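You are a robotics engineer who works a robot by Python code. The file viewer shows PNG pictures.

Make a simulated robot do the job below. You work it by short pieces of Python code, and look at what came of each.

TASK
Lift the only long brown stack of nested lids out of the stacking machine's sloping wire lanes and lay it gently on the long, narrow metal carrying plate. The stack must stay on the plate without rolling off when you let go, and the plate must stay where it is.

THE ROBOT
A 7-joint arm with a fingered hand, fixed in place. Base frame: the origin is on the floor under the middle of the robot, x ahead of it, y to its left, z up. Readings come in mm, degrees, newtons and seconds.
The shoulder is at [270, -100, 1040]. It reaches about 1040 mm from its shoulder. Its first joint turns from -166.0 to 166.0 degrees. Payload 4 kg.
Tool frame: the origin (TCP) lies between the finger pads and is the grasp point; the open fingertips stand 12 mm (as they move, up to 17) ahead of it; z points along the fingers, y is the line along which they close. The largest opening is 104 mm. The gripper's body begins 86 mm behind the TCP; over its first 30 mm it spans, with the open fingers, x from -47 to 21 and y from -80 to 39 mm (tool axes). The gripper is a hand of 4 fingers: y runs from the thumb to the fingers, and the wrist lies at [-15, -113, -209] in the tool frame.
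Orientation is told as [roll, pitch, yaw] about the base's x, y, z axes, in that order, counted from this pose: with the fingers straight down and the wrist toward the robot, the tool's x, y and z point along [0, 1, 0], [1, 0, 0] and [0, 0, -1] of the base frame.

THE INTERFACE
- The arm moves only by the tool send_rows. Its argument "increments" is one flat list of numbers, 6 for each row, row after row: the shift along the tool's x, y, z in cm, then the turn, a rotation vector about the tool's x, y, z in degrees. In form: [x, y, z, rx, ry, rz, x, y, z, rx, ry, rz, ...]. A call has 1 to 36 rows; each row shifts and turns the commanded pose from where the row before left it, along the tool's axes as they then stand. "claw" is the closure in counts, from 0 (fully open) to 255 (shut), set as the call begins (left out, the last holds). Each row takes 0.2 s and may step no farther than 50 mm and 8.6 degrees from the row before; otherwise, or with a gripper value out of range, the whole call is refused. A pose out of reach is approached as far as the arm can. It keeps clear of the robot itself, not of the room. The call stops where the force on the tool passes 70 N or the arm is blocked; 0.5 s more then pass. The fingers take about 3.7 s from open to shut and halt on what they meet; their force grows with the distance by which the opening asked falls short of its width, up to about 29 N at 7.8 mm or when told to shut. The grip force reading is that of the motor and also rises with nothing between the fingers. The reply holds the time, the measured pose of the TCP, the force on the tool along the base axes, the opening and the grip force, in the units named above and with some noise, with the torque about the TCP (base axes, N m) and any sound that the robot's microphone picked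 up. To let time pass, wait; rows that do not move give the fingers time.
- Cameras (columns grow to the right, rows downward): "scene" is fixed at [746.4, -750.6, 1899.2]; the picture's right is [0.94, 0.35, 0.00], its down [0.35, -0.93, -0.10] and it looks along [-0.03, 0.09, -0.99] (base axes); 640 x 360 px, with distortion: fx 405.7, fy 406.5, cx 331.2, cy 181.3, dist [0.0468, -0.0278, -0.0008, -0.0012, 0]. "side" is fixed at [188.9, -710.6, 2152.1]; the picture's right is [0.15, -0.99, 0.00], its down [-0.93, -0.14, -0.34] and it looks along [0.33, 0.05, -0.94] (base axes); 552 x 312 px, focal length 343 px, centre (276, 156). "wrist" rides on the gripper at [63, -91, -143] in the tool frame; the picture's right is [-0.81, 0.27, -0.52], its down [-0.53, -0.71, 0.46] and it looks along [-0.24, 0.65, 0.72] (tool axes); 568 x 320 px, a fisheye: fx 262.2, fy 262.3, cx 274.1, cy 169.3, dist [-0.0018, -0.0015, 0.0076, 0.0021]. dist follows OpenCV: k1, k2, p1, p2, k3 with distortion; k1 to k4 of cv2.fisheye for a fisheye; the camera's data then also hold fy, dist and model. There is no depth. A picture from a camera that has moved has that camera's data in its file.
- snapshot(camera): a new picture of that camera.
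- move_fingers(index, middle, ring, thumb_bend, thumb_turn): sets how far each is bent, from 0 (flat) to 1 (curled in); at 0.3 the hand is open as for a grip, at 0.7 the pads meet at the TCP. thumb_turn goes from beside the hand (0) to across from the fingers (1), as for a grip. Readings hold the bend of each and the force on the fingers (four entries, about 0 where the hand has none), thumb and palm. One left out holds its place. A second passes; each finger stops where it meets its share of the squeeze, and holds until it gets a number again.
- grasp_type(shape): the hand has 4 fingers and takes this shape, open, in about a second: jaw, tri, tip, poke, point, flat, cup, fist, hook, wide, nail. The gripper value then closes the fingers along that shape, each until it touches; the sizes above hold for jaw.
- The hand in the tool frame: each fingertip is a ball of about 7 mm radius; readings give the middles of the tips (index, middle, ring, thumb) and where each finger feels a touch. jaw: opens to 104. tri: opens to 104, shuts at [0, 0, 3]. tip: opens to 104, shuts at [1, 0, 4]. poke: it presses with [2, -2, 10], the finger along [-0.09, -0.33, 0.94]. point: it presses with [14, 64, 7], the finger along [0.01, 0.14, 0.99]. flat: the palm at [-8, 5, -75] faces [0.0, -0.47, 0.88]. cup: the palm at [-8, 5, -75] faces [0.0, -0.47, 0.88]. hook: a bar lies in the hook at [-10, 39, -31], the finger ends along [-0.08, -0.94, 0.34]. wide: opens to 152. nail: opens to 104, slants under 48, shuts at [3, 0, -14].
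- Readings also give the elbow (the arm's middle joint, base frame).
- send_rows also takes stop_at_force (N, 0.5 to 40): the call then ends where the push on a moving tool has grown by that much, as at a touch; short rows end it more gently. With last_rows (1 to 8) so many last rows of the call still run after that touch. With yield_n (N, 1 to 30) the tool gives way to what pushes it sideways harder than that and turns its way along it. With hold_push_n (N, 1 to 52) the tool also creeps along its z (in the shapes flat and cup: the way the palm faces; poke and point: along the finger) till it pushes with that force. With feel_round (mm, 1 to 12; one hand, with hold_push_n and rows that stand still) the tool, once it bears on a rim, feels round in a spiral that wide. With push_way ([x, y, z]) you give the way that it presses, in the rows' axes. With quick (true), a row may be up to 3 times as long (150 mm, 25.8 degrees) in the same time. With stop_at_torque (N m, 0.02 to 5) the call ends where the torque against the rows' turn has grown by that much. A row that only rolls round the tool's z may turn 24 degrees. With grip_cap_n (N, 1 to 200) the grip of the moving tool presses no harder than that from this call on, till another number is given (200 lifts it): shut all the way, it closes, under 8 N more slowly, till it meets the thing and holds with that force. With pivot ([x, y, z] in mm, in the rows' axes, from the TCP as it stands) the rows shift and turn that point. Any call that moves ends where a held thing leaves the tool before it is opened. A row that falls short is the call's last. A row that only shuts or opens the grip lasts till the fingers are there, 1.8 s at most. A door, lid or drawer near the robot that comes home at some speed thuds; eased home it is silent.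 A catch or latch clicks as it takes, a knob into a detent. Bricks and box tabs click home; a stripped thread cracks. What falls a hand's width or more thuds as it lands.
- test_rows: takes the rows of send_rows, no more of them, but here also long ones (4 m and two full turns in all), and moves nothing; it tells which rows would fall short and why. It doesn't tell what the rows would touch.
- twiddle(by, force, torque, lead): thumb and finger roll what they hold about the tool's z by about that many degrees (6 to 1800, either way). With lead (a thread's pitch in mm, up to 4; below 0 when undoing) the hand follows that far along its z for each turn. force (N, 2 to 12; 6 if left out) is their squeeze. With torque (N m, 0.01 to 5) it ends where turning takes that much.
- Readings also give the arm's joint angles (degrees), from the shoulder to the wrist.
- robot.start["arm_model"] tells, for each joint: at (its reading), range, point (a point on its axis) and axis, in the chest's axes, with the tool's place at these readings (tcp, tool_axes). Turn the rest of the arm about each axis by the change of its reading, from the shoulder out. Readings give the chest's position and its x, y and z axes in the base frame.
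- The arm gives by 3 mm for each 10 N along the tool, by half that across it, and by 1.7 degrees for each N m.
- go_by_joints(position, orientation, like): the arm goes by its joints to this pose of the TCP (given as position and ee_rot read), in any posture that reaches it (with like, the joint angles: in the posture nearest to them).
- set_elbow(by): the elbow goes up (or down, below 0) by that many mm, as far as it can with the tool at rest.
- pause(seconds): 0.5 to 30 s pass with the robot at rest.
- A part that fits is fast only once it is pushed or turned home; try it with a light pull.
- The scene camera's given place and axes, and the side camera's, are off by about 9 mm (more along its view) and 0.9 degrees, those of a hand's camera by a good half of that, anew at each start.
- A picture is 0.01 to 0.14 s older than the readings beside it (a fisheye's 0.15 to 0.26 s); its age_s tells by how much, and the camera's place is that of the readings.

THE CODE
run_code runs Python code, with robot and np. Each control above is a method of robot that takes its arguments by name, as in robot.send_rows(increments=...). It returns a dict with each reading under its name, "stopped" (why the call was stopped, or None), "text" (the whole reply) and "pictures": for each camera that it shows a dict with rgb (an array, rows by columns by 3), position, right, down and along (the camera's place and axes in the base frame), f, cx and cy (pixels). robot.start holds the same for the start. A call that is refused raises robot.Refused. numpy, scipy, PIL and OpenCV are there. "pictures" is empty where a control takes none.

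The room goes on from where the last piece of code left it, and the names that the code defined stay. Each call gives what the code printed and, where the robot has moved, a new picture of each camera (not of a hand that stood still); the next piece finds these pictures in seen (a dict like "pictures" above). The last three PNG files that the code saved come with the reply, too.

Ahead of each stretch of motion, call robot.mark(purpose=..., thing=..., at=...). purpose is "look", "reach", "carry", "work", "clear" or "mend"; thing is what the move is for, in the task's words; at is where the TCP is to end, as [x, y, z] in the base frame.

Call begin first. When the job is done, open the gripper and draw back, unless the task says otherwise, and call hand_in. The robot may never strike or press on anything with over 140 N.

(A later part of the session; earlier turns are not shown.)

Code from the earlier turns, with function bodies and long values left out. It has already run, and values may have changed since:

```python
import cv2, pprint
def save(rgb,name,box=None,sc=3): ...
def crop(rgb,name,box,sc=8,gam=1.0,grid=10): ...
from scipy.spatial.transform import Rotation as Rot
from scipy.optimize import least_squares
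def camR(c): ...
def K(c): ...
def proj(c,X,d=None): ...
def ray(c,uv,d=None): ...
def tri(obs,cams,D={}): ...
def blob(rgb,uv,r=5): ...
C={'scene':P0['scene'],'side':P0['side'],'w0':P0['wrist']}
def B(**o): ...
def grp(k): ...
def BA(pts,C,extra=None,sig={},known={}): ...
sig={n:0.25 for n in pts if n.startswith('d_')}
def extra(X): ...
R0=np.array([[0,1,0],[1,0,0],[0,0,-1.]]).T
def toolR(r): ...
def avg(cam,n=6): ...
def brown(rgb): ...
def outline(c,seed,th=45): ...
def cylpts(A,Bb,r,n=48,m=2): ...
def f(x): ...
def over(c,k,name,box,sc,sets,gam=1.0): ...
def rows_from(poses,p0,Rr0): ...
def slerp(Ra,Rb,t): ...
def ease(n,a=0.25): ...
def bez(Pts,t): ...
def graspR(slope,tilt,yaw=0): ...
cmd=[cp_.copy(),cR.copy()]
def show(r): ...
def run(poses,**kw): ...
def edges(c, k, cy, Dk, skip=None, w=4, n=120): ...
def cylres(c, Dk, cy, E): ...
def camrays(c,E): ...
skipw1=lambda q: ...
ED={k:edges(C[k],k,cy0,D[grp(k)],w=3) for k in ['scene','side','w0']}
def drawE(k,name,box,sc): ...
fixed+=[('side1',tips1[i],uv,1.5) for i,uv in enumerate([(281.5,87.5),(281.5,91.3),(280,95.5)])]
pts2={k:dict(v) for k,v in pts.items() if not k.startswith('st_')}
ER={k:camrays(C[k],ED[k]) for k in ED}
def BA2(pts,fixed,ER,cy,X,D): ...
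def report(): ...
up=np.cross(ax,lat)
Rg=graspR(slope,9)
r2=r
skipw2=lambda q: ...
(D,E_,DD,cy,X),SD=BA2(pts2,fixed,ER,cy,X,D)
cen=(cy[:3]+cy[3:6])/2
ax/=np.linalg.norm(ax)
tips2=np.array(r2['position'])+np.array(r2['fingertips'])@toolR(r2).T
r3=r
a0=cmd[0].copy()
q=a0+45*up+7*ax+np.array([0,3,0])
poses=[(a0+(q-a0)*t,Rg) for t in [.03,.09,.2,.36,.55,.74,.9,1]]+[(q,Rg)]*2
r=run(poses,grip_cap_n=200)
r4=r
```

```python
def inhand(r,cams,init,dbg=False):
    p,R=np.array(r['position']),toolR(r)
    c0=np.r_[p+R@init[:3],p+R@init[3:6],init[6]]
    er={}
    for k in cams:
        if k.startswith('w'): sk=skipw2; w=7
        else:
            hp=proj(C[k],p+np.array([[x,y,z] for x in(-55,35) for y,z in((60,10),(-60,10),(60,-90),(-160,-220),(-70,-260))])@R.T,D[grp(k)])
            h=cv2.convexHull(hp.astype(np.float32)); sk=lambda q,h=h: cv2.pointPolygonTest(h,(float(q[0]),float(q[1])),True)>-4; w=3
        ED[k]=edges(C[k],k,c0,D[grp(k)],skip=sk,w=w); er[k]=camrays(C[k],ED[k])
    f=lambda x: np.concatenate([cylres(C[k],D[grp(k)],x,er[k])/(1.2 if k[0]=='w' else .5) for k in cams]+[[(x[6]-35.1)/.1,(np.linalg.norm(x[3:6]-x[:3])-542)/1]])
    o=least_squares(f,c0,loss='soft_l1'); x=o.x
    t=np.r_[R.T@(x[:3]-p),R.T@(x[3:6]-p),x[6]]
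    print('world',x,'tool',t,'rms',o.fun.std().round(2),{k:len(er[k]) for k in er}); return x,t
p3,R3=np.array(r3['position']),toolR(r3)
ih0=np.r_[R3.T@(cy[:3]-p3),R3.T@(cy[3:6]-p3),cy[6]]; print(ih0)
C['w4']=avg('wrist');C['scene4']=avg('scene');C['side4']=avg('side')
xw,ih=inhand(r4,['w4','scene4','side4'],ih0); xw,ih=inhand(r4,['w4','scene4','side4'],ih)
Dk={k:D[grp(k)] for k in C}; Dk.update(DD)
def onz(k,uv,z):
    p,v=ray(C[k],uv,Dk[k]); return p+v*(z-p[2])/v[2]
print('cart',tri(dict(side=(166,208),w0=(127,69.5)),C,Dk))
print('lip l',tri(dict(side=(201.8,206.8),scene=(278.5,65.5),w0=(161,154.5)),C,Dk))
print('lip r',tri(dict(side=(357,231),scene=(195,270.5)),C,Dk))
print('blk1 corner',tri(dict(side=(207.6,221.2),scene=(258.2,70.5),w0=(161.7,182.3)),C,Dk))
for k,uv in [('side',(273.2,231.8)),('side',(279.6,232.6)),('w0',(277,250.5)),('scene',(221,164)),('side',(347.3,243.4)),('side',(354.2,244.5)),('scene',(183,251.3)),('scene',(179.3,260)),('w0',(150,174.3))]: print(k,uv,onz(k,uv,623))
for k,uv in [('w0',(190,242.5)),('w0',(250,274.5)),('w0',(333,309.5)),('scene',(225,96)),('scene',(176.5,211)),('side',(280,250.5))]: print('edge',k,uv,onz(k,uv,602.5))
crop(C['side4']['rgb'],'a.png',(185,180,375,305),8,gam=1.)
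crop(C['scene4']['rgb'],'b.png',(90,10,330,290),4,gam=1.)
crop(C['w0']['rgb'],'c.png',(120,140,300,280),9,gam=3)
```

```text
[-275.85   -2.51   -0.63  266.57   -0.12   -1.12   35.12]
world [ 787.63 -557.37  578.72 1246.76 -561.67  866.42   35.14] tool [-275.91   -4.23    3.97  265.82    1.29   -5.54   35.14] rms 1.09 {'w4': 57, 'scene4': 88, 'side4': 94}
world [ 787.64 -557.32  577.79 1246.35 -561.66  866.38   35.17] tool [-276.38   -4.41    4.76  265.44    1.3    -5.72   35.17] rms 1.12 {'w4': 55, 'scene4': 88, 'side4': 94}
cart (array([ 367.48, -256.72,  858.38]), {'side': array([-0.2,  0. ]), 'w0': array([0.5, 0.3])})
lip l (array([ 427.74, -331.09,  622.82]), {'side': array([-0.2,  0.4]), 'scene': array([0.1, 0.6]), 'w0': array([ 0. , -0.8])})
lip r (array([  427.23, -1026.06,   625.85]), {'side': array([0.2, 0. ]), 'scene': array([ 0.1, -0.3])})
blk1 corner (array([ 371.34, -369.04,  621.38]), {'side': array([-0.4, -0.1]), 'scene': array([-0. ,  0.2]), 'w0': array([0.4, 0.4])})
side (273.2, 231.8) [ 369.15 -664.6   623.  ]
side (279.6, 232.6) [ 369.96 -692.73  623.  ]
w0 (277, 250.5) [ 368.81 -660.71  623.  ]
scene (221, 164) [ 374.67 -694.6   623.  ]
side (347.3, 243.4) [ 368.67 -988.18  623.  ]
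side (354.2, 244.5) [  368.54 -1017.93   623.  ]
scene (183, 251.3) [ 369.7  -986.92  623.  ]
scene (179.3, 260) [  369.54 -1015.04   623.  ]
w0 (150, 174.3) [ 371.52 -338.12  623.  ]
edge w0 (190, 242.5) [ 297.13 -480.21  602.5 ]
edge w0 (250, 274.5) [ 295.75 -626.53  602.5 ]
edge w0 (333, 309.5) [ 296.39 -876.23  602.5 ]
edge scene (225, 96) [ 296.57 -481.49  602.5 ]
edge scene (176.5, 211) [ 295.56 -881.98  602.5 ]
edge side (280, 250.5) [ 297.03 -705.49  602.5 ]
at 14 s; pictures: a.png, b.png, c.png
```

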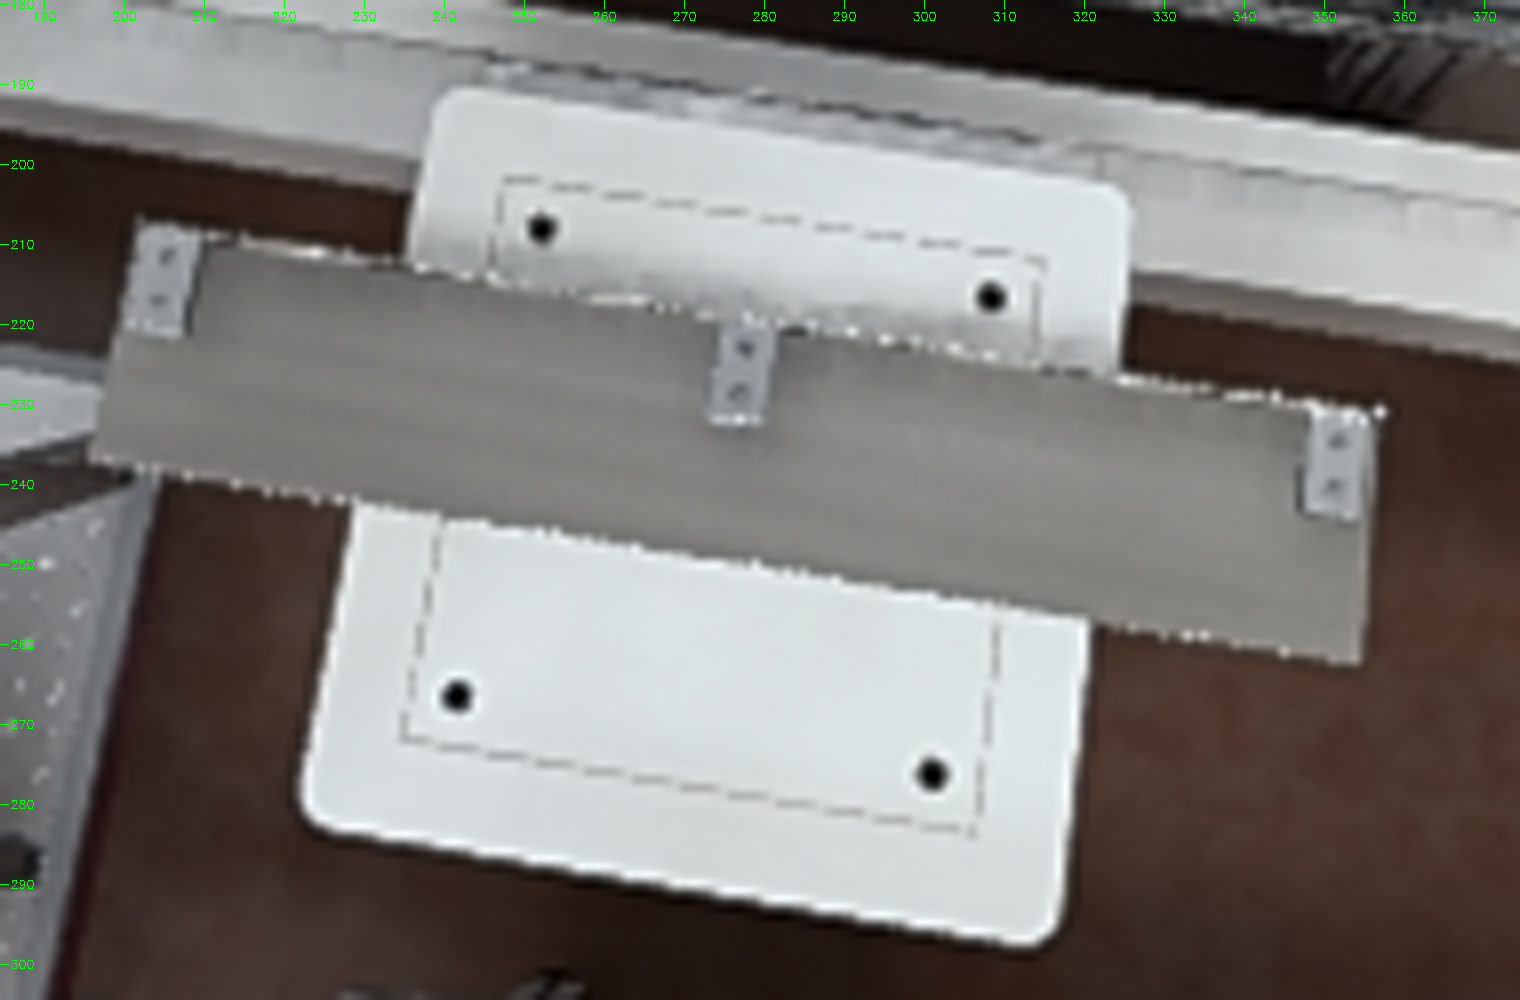

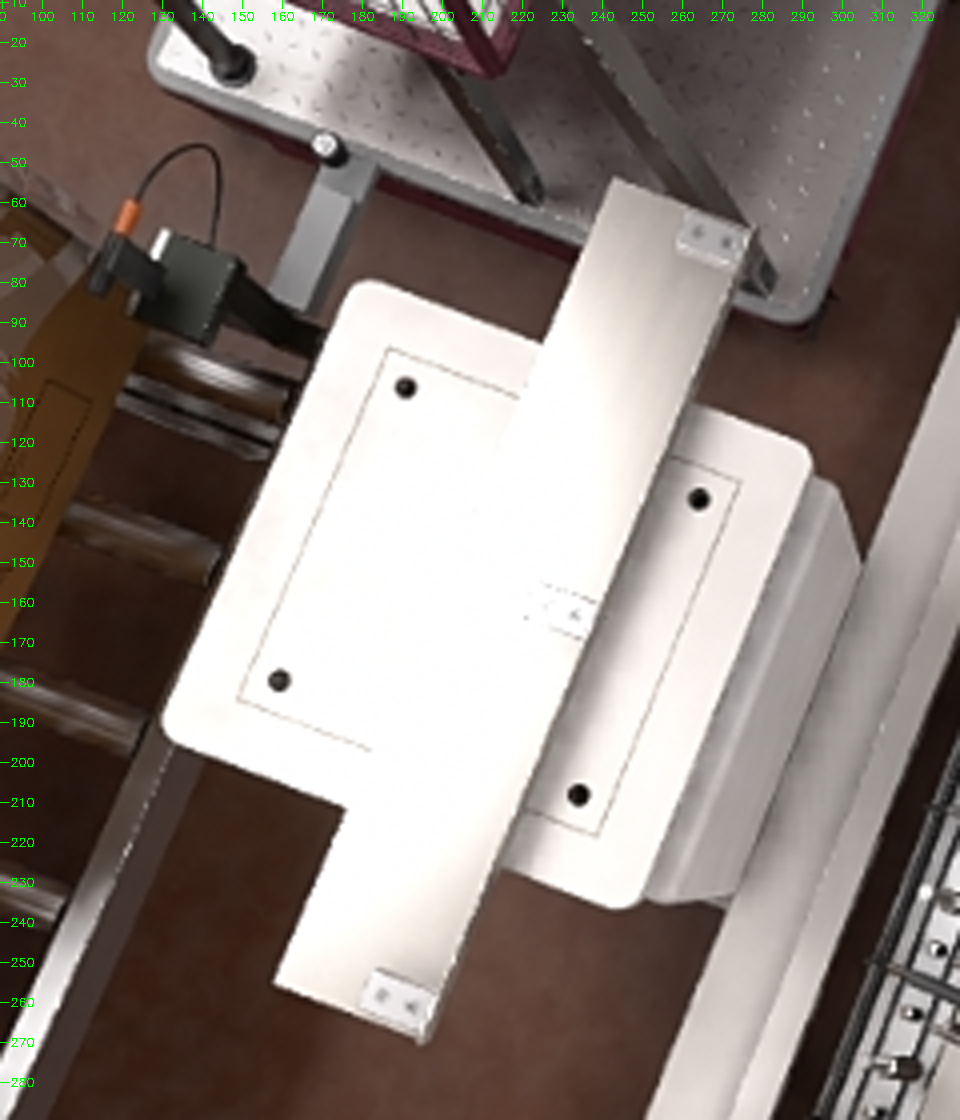

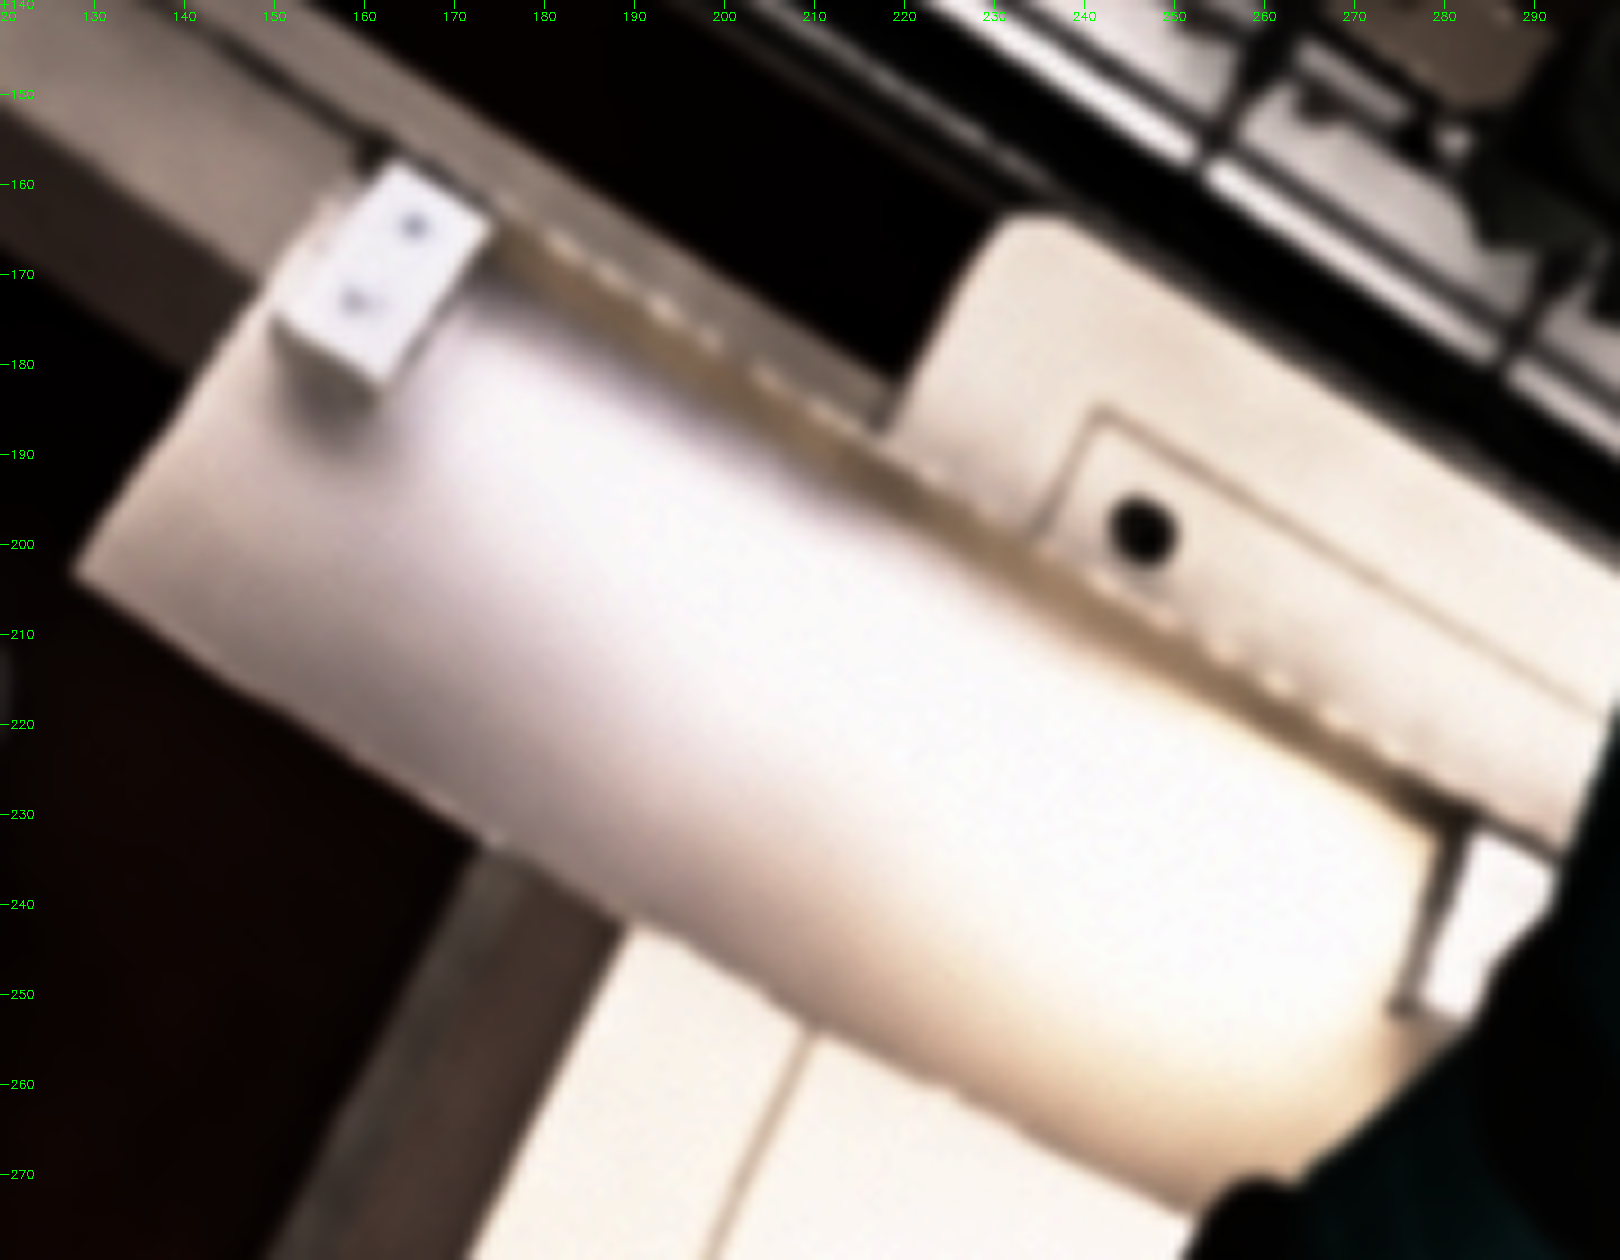

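```python
def placepose(ih,cen_w,tilt):
    a=ih[3:6]-ih[:3];a/=np.linalg.norm(a); c=(ih[:3]+ih[3:6])/2
    Rn=R0@Rot.from_euler('x',-tilt,degrees=True).as_matrix()
    v=Rn@a; w=np.array([0.002,1,0]); Rn=Rot.from_rotvec(np.cross(v,w)).as_matrix()@Rn
    return np.array(cen_w)-Rn@c,Rn
Pp,Rp=placepose(ih,[332,-679,638],6); print(Pp,Rp)
above=Pp+[0,0,40]
a0=cmd[0].copy()
ctrl=[a0,a0+170*up,[430,-680,880],above+[0,0,110],above]
ts=np.linspace(0,1,400); PP=np.array([bez(ctrl,t) for t in ts]); sl=np.r_[0,np.cumsum(np.linalg.norm(np.diff(PP,axis=0),axis=1))]; print(sl[-1]); sl/=sl[-1]
def ss(u): u=np.clip(u,0,1); return u*u*(3-2*u)
poses=[(bez(ctrl,np.interp(u,sl,ts)),slerp(Rg,Rp,ss(u/0.92))) for u in ease(34,.3)]
for p,R in poses[::2]: print(p,p+R@ih[:3],p+R@ih[3:6])
rw=np.array(rows_from(poses,*cmd)).reshape(-1,6); print(np.linalg.norm(rw[:,:3],axis=1).max(),np.linalg.norm(rw[:,3:],axis=1).max())
print(robot.test_rows(increments=rows_from(poses+[(Pp,Rp)],*cmd))['text'])
print('post',tri(dict(scene=(149,73),side=(228,305)),C,Dk),tri(dict(scene=(141,95),side=(245,307)),C,Dk))
```

```text
[ 333.56 -673.53  637.57] [[-0.01  0.99  0.1 ]
 [ 1.    0.01 -0.02]
 [-0.02  0.1  -0.99]]
802.5986646166899
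[1021.6  -560.35  726.18] [ 787.98 -556.76  578.4 ] [1245.62 -560.73  868.69]
[1010.44 -560.93  740.56] [ 776.65 -558.28  593.04] [1234.62 -560.4   882.83]
[ 984.17 -563.9   763.02] [ 749.41 -567.03  617.04] [1209.21 -557.83  903.78]
[ 942.59 -570.26  786.04] [ 705.88 -589.14  644.48] [1169.35 -549.08  922.53]
[ 890.1  -579.39  805.45] [ 652.37 -626.72  672.51] [1117.53 -530.95  933.59]
[ 832.66 -589.99  819.82] [ 598.86 -676.12  700.04] [1055.91 -504.42  935.27]
[ 774.13 -601.05  829.44] [ 552.75 -730.79  726.54] [ 985.02 -473.85  928.63]
[ 715.11 -612.28  835.03] [ 516.34 -785.36  751.6 ] [ 903.87 -443.8   915.52]
[ 655.85 -623.49  836.88] [ 489.18 -834.85  773.83] [ 813.41 -418.66  897.84]
[ 596.56 -634.5   834.9 ] [ 468.48 -875.57  791.25] [ 716.79 -401.6   877.3 ]
[ 537.51 -645.12  828.59] [ 449.85 -905.93  801.7 ] [ 618.74 -393.73  854.99]
[ 479.19 -655.09  816.85] [ 428.61 -926.53  803.  ] [ 524.75 -393.89  830.83]
[ 422.98 -663.91  797.51] [ 401.22 -939.46  792.5 ] [ 440.83 -399.06  803.08]
[ 375.01 -670.32  768.23] [ 369.44 -946.72  767.73] [ 377.33 -404.83  769.53]
[ 345.19 -673.16  731.14] [ 343.09 -949.61  731.56] [ 344.17 -407.66  731.56]
[ 334.97 -673.56  698.07] [ 332.87 -950.01  698.49] [ 333.96 -408.06  698.49]
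[ 333.57 -673.53  679.89] [ 331.47 -949.98  680.32] [ 332.56 -408.02  680.32]
3.0172510403666837 5.84802432717853
every row is in reach
fingertips at the last pose, as now bent (base frame): [[371.0, -667.0, 640.0], [372.0, -684.0, 640.0], [372.0, -701.0, 645.0], [290.0, -674.0, 633.0]]
post (array([  53.26, -516.41,  629.25]), {'scene': array([-1.8,  3.2]), 'side': array([-2.7, -1. ])}) (array([  55.3 , -588.26,  623.64]), {'scene': array([-1.4,  2.5]), 'side': array([-2.2, -0.7])})
at 14 s; pictures: scene, wrist, side
```

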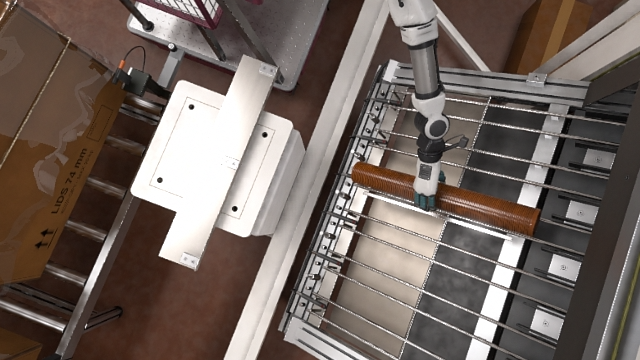

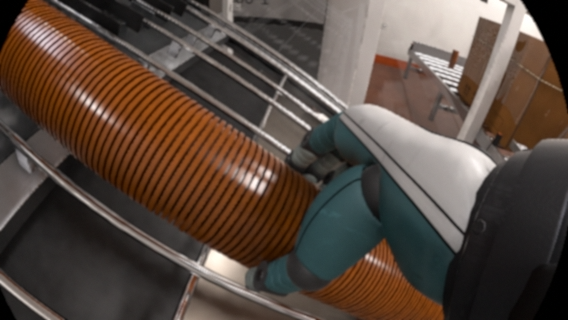

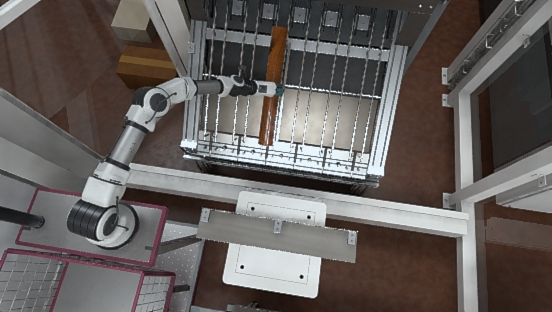

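```python
robot.mark(purpose='carry',thing='long brown stack of nested lids',at=Pp.tolist())
r=run(poses+[poses[-1]]*2); show(r); r5=r; print(cmd[0],Rot.from_matrix(cmd[1]@R0.T).as_euler('xyz',degrees=True))
```

```text
time_s: 21.1
position: [332.6, -672.7, 680.6]
ee_rot: [-1.3, -5.9, 0.5]
ft_force: [0.3, -0.5, -4.0]
mean force: [-0.08, -0.29, -3.91]
moment: [0.08, -0.03, 0.02]
finger_gap: 63.1
finger_force: 28.4
shape: jaw
bend: [0.45, 0.45, 0.45, 0.48, 0.99]
finger forces: [15.5, 8.2, 4.3, 0.0, 28.4, 0.0]
fingertips: [[5.9, 39.2, 3.7], [-10.4, 40.2, 3.8], [-27.2, 40.7, -0.8], [0.1, -43.4, 3.4]]
touch: [[6.9, 35.6, 3.9], [-11.3, 34.5, 4.0], [-26.4, 34.8, -0.2], [0.8, -38.8, 2.2]]
joint angles: [59.6, 82.8, -58.8, 93.4, 104.9, 96.5, -155.1]
elbow: [455.5, -480.4, 1071.3]
joints allow a turn about the tool's z of: [360.0, -30.0]
chest position: [272.0, -2.5, 1039.0]
chest axes: [[1.0, 0.0, -0.0015], [0.0, 1.0, 0.0027], [0.0015, -0.0027, 1.0]]
[ 333.56 -673.53  677.57] [-1.17 -5.99  0.49]
at 21 s; pictures: scene, wrist, side
```

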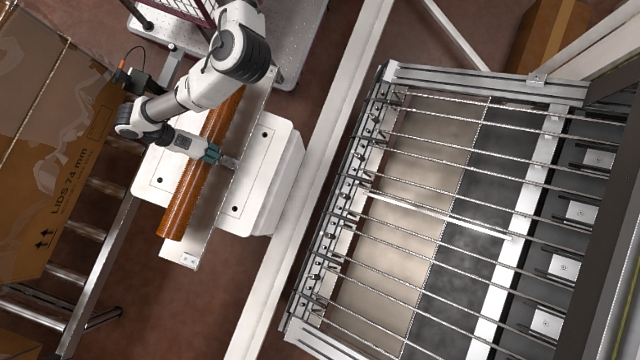

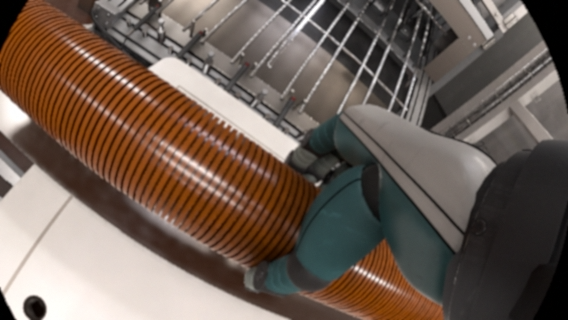

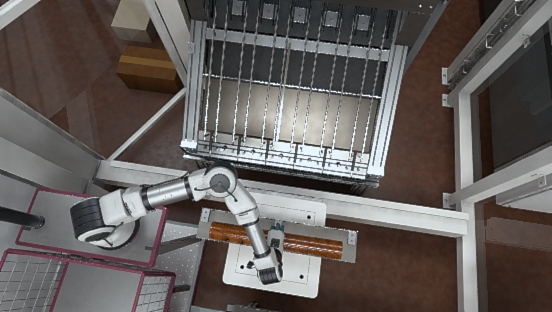

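```python
C['w5']=avg('wrist');C['scene5']=avg('scene');C['side5']=avg('side')
def box_(x0,x1,y0,y1,z,n=30):
    c=np.array([[x0,y0,z],[x1,y0,z],[x1,y1,z],[x0,y1,z],[x0,y0,z]],float); return np.vstack([np.linspace(a,b,n) for a,b in zip(c,c[1:])])
edge=np.linspace(X['pl_near_l'],X['pl_near_r'],140)
p5,R5=np.array(r5['position']),toolR(r5)
cw=np.r_[p5+R5@ih[:3],p5+R5@ih[3:6],ih[6]]; print(cw)
sets=[(cylpts(cw[:3],cw[3:6],cw[6],m=13,n=60),(0,255,255)),(edge,(0,255,0)),(box_(370,425,-662,-694,623,10),(255,0,255)),(np.array([X[n] for n in X if n.startswith('d_')]),(255,0,0))]
over(C['w5'],'w5','a.png',(0,0,480,320),3,sets,gam=0.8)
over(C['scene5'],'scene5','b.png',(120,40,320,280),5,sets,gam=.9)
over(C['side5'],'side5','c.png',(185,180,375,305),8,sets,gam=.9)
```

```text
[ 330.47 -949.15  681.65  331.61 -407.19  680.43   35.17]
at 21 s; pictures: a.png, b.png, c.png
```

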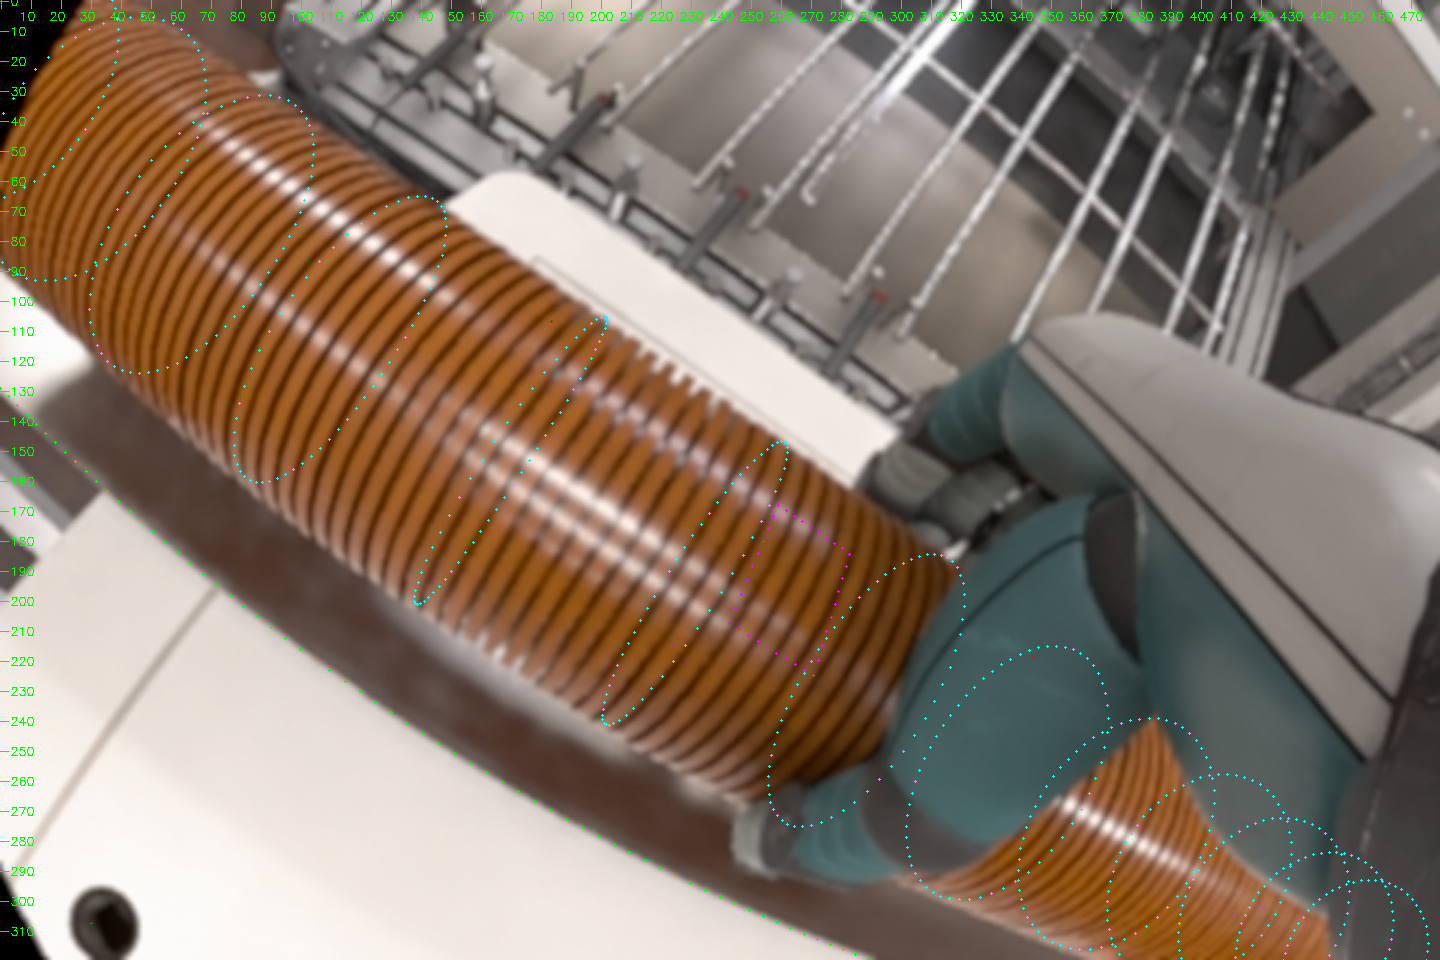

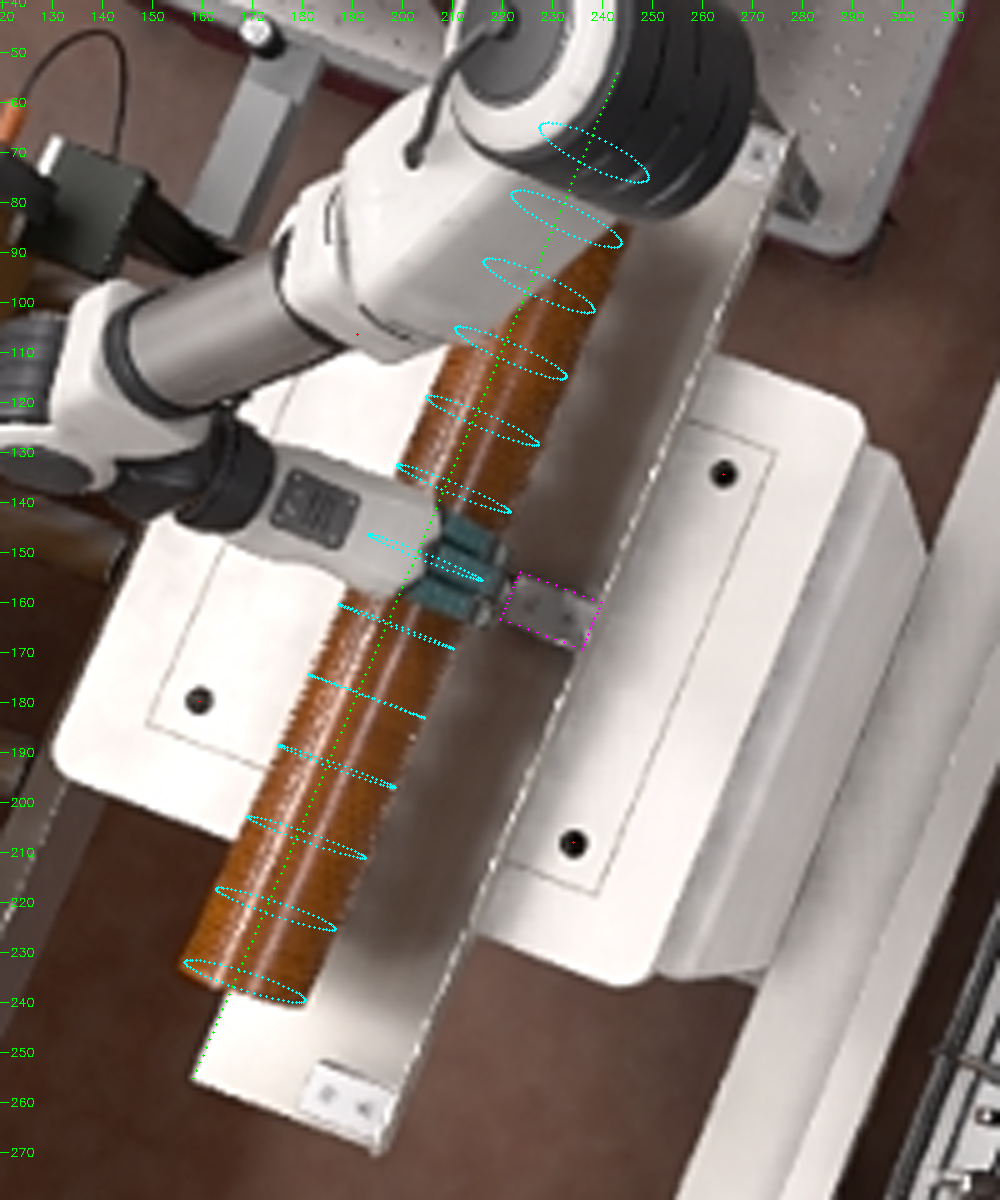

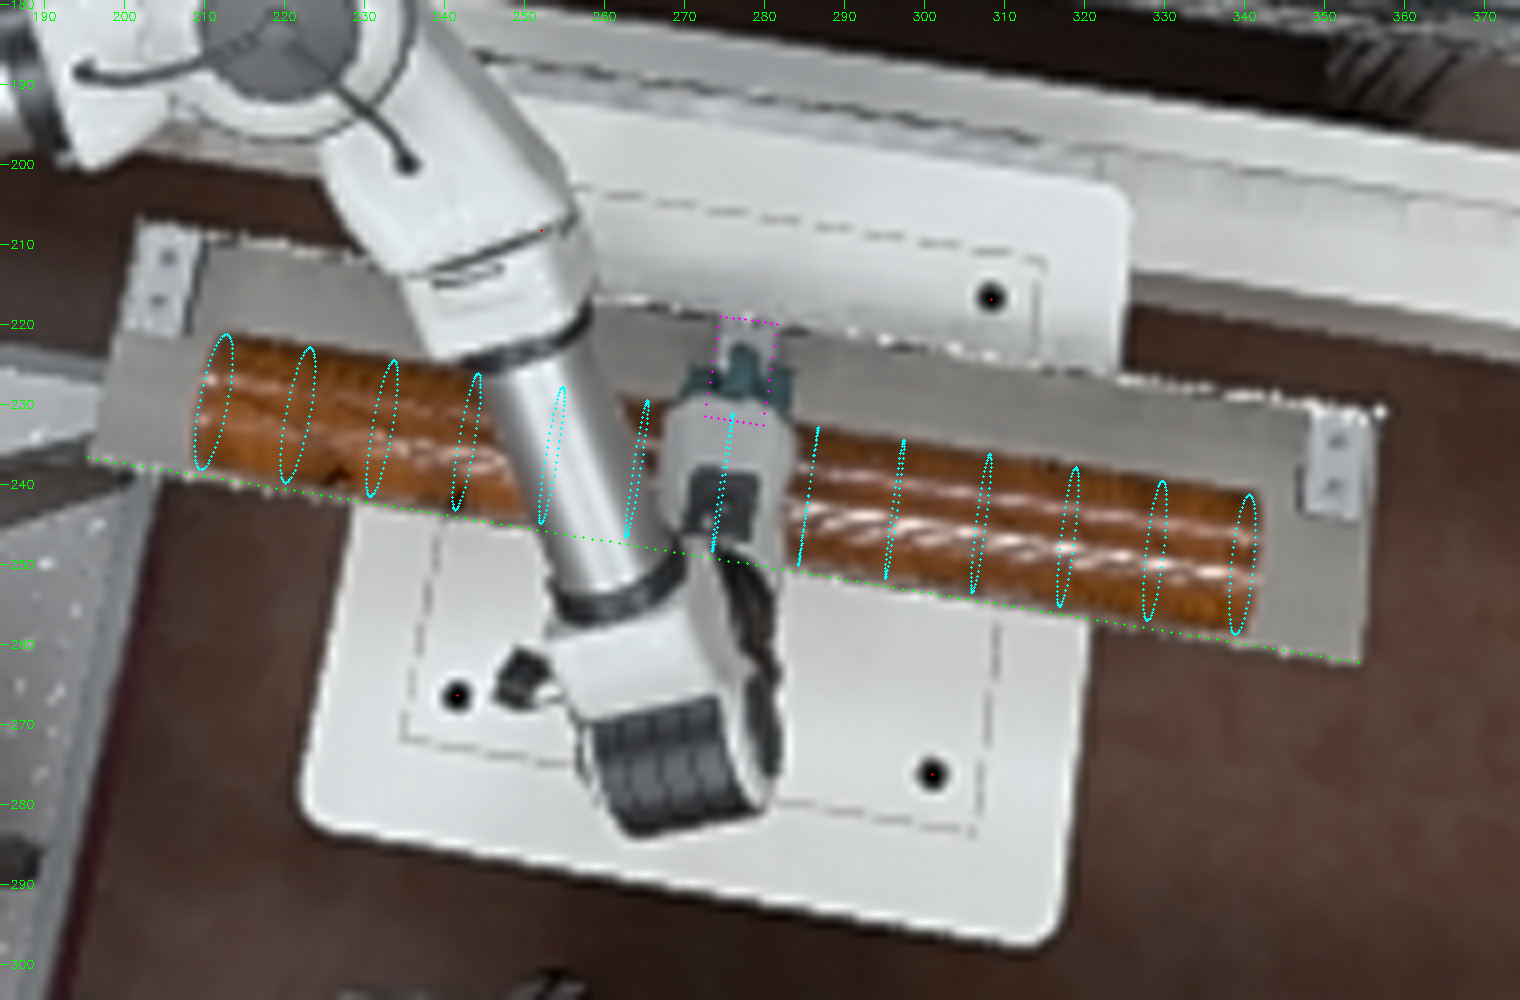

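```python
pts2['d_near_l']['w5']=(34.3,307.6); sig['d_near_l']=0.35
pts2['red2']['w5']=(201,33.3)
(D,E_,DD,cy,X),SD=BA2(pts2,fixed,ER,cy,X,D)
print(E_['w5'])
for n in ['d_near_l','d_far_r','pl_near_l','pl_near_r','b1a','b2a','red2']: print(n,X[n],SD[4][n],{k:np.round(proj(C[k],X[n],DD[k])[0]-uv,1).tolist() for k,uv in pts2[n].items()})
def fitcyl(cams,c0,skips):
    for it in range(2):
        er={}
        for k in cams:
            ED[k]=edges(C[k],k,c0,D[grp(k)],skip=skips.get(k),w=6 if k[0]=='w' else 3,n=200); er[k]=camrays(C[k],ED[k])
        f=lambda x: np.concatenate([cylres(C[k],D[grp(k)],x,er[k])/(1.2 if k[0]=='w' else .5) for k in cams]+[[(x[6]-35.1)/.1,(np.linalg.norm(x[3:6]-x[:3])-542)/1]])
        o=least_squares(f,c0,loss='soft_l1'); c0=o.x
    print(c0,o.fun.std().round(2),{k:len(er[k]) for k in er}); return c0
sk5={'w5':skipw2,'scene5':lambda q:q[1]<112 or 132<q[1]<167,'side5':lambda q:243<q[0]<287}
cw=fitcyl(['w5','scene5','side5'],cw,sk5); cwb=fitcyl(['scene5','side5'],cw,sk5)
ih5=np.r_[R5.T@(cw[:3]-p5),R5.T@(cw[3:6]-p5),cw[6]]; print(ih5)
Dk={k:D[grp(k)] for k in C}
crop(C['scene5']['rgb'],'b.png',(200,135,255,185),16,gam=.9,grid=5)
for k,uv in [('side',(273.2,231.8)),('side',(279.6,232.6)),('w0',(277,250.5)),('side',(347.3,243.4)),('scene',(183,251.3))]: print(k,uv,onz(k,uv,X['b1a'][2]-1))
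```

```text
[-0.26 -0.09 -0.43 -0.   -0.04  0.03]
d_near_l [ 207.07 -554.18  598.71] [1.12 1.26 2.07] {'scene': [-0.0, -0.1], 'side': [0.1, -0.2], 'w0': [0.3, -0.0], 'w5': [-0.1, 0.0]}
d_far_r [ 461.28 -811.09  598.87] [1.15 1.32 2.09] {'scene': [0.0, -0.1], 'side': [0.1, 0.0]}
pl_near_l [ 298.81 -329.29  600.4 ] [1.62 1.91 3.8 ] {'scene': [-0.1, 0.0], 'side': [0.2, -0.0], 'w0': [-0.1, -0.1]}
pl_near_r [  297.5  -1029.85   600.42] [2.03 2.29 3.88] {'scene': [-0.0, 0.2], 'side': [-0.2, 0.0]}
b1a [ 410.61 -353.4   622.95] [1.71 1.69 3.19] {'scene': [-0.0, 0.1], 'side': [0.1, 0.1], 'w0': [-0.1, -0.1]}
b2a [ 410.3 -679.1  620.8] [2.06 1.92 8.21] {'scene': [0.0, -0.0], 'side': [0.1, 0.0]}
red2 [ 841.89 -411.71  497.36] [2.49 1.72 3.13] {'scene': [0.2, 0.2], 'w0': [-0.1, -0.1], 'side': [-0.1, 0.6], 'w5': [0.1, -0.1]}
[ 330.68 -953.26  681.42  331.55 -408.15  678.75   35.01] 0.9 {'w5': 96, 'scene5': 106, 'side5': 140}
[ 331.3  -953.11  685.2   332.13 -407.29  674.77   34.12] 0.85 {'scene5': 105, 'side5': 140}
[-280.49   -4.26    5.1   264.52    1.06   -4.03   35.01]
side (273.2, 231.8) [ 369.51 -665.58  621.95]
side (279.6, 232.6) [ 370.37 -693.75  621.95]
w0 (277, 250.5) [ 370.84 -660.04  621.95]
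side (347.3, 243.4) [ 369.61 -989.66  621.95]
scene (183, 251.3) [ 370.64 -988.31  621.95]
at 21 s; pictures: b.png
```

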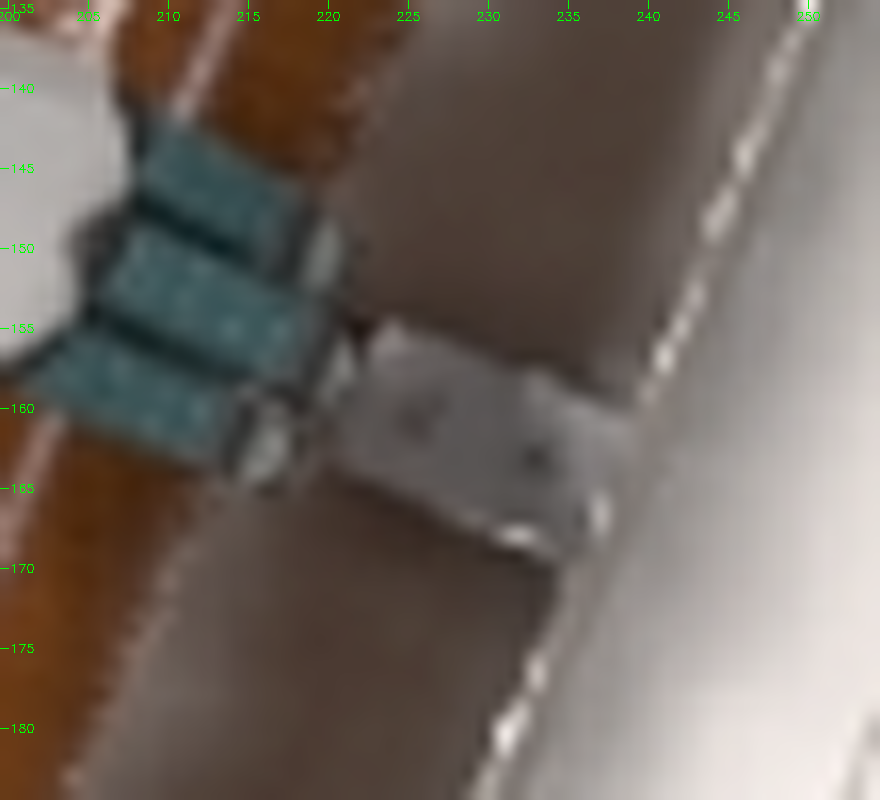

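```python
a0,Ra=cmd[0].copy(),cmd[1].copy()
Rl=Rot.from_euler('x',0.28,degrees=True).as_matrix()@Ra
q=a0+[2,0.5,-37]
robot.mark(purpose='carry',thing='long brown stack of nested lids',at=(p5+[2,0.5,-44]).tolist())
r=run([(a0+(q-a0)*t,slerp(Ra,Rl,t)) for t in ease(7,.4)]); print(r['position'],r['ft_force'],r['moment'])
if not r['stopped'] and r['ft_force'][2]<-2:
    r=run([(q+[0,0,-0.8*i],Rl) for i in range(1,17)],stop_at_force=2.5)
show(r); r6=r
```

```text
[333.5, -672.3, 644.4] [-0.4, -0.1, -2.8] [0.05, -0.02, -0.02]
STOPPED stopped in row 8: the force on the tool changed by as much as was asked; the commanded pose now lies on the row's line, as far along as the tool got
time_s: 25.2
position: [333.8, -671.9, 640.4]
ee_rot: [-1.2, -5.7, 0.6]
ft_force: [0.3, -0.3, -2.8]
moment: [0.01, -0.02, 0.0]
finger_gap: 60.7
finger_force: 28.6
shape: jaw
bend: [0.45, 0.45, 0.45, 0.49, 1.0]
finger forces: [15.0, 8.8, 4.4, 0.0, 28.6, 0.0]
fingertips: [[5.9, 39.2, 3.7], [-10.4, 40.2, 3.8], [-27.3, 40.5, 0.6], [-0.1, -42.9, 2.9]]
touch: [[6.3, 34.8, 3.8], [-11.6, 35.0, 5.1], [-28.6, 34.9, -0.1], [-0.7, -38.5, 2.7]]
joint angles: [60.9, 85.9, -55.9, 90.8, 106.6, 93.9, -155.9]
elbow: [444.8, -489.9, 1051.6]
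joints allow a turn about the tool's z of: [360.0, -30.0]
chest position: [272.0, -2.5, 1039.0]
chest axes: [[1.0, 0.0, -0.0014], [0.0, 1.0, 0.0027], [0.0014, -0.0027, 1.0]]
stopped in row 8: the force on the tool changed by as much as was asked; the commanded pose now lies on the row's line, as far along as the tool got
at 25 s; pictures: scene, wrist, side
```

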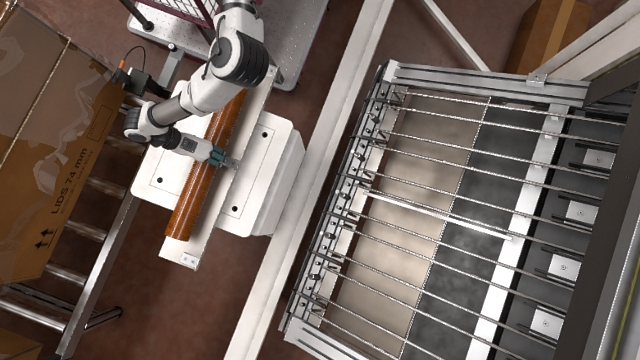

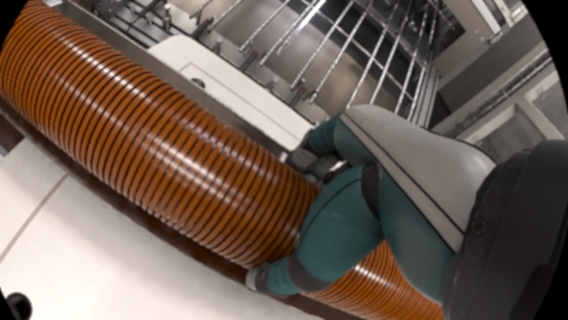

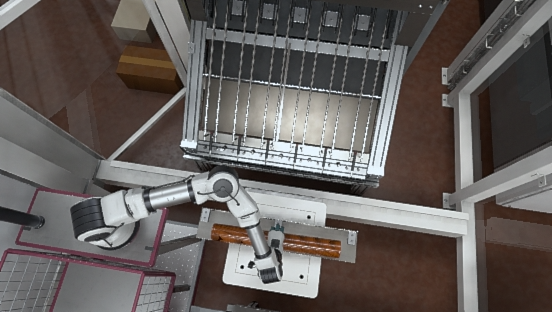

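```python
a0,Ra=cmd[0].copy(),cmd[1].copy()
r=run([(a0+[0,0,-.6],Ra)]+[(a0+[0,0,-1.2],Ra)]*5); show(r); r7=r
C['w7']=avg('wrist');C['scene7']=avg('scene');C['side7']=avg('side')
p7,R7=np.array(r7['position']),toolR(r7)
sk7={'w7':skipw2,'scene7':lambda q:q[1]<115 or 134<q[1]<169,'side7':lambda q:243<q[0]<287}
cw7=fitcyl(['w7','scene7','side7'],np.r_[p7+R7@ih5[:3],p7+R7@ih5[3:6],ih5[6]],sk7)
edge=np.linspace(X['pl_near_l'],X['pl_near_r'],140)
sets=[(cylpts(cw7[:3],cw7[3:6],cw7[6],m=13,n=60),(0,255,255)),(edge,(0,255,0)),(box_(370,425,-662,-694,623,10),(255,0,255)),(np.array([X[n] for n in X if n.startswith('d_')]),(255,0,0))]
over(C['w7'],'w7','a.png',(0,0,480,320),3,sets,gam=0.7)
over(C['scene7'],'scene7','b.png',(120,40,320,280),5,sets[1:],gam=.9)
```

```text
time_s: 26.5
position: [334.7, -673.8, 638.3]
ee_rot: [-1.3, -5.8, 0.6]
ft_force: [1.5, -1.6, 2.1]
mean force: [0.77, -0.91, 1.83]
moment: [0.05, 0.01, 0.02]
finger_gap: 59.9
finger_force: 29.2
shape: jaw
bend: [0.45, 0.45, 0.45, 0.5, 0.99]
finger forces: [16.2, 8.8, 4.4, 0.0, 28.2, 0.0]
fingertips: [[5.9, 39.2, 3.7], [-10.4, 40.2, 3.8], [-27.3, 40.5, 0.6], [-1.0, -42.4, 3.4]]
touch: [[5.2, 34.7, 3.6], [-10.9, 35.3, 4.0], [-27.7, 35.5, 0.0], [-0.6, -37.3, 3.1]]
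joint angles: [61.1, 85.9, -55.8, 90.5, 106.6, 93.9, -155.9]
elbow: [445.3, -489.4, 1045.5]
joints allow a turn about the tool's z of: [360.0, -30.0]
chest position: [272.0, -2.3, 1039.0]
chest axes: [[1.0, 0.0, -0.0014], [0.0, 1.0, 0.0025], [0.0014, -0.0025, 1.0]]
[ 335.34 -952.97  638.32  331.8  -408.84  642.09   34.93] 0.98 {'w7': 93, 'scene7': 106, 'side7': 138}
at 27 s; pictures: scene, wrist, side, a.png, b.png
```

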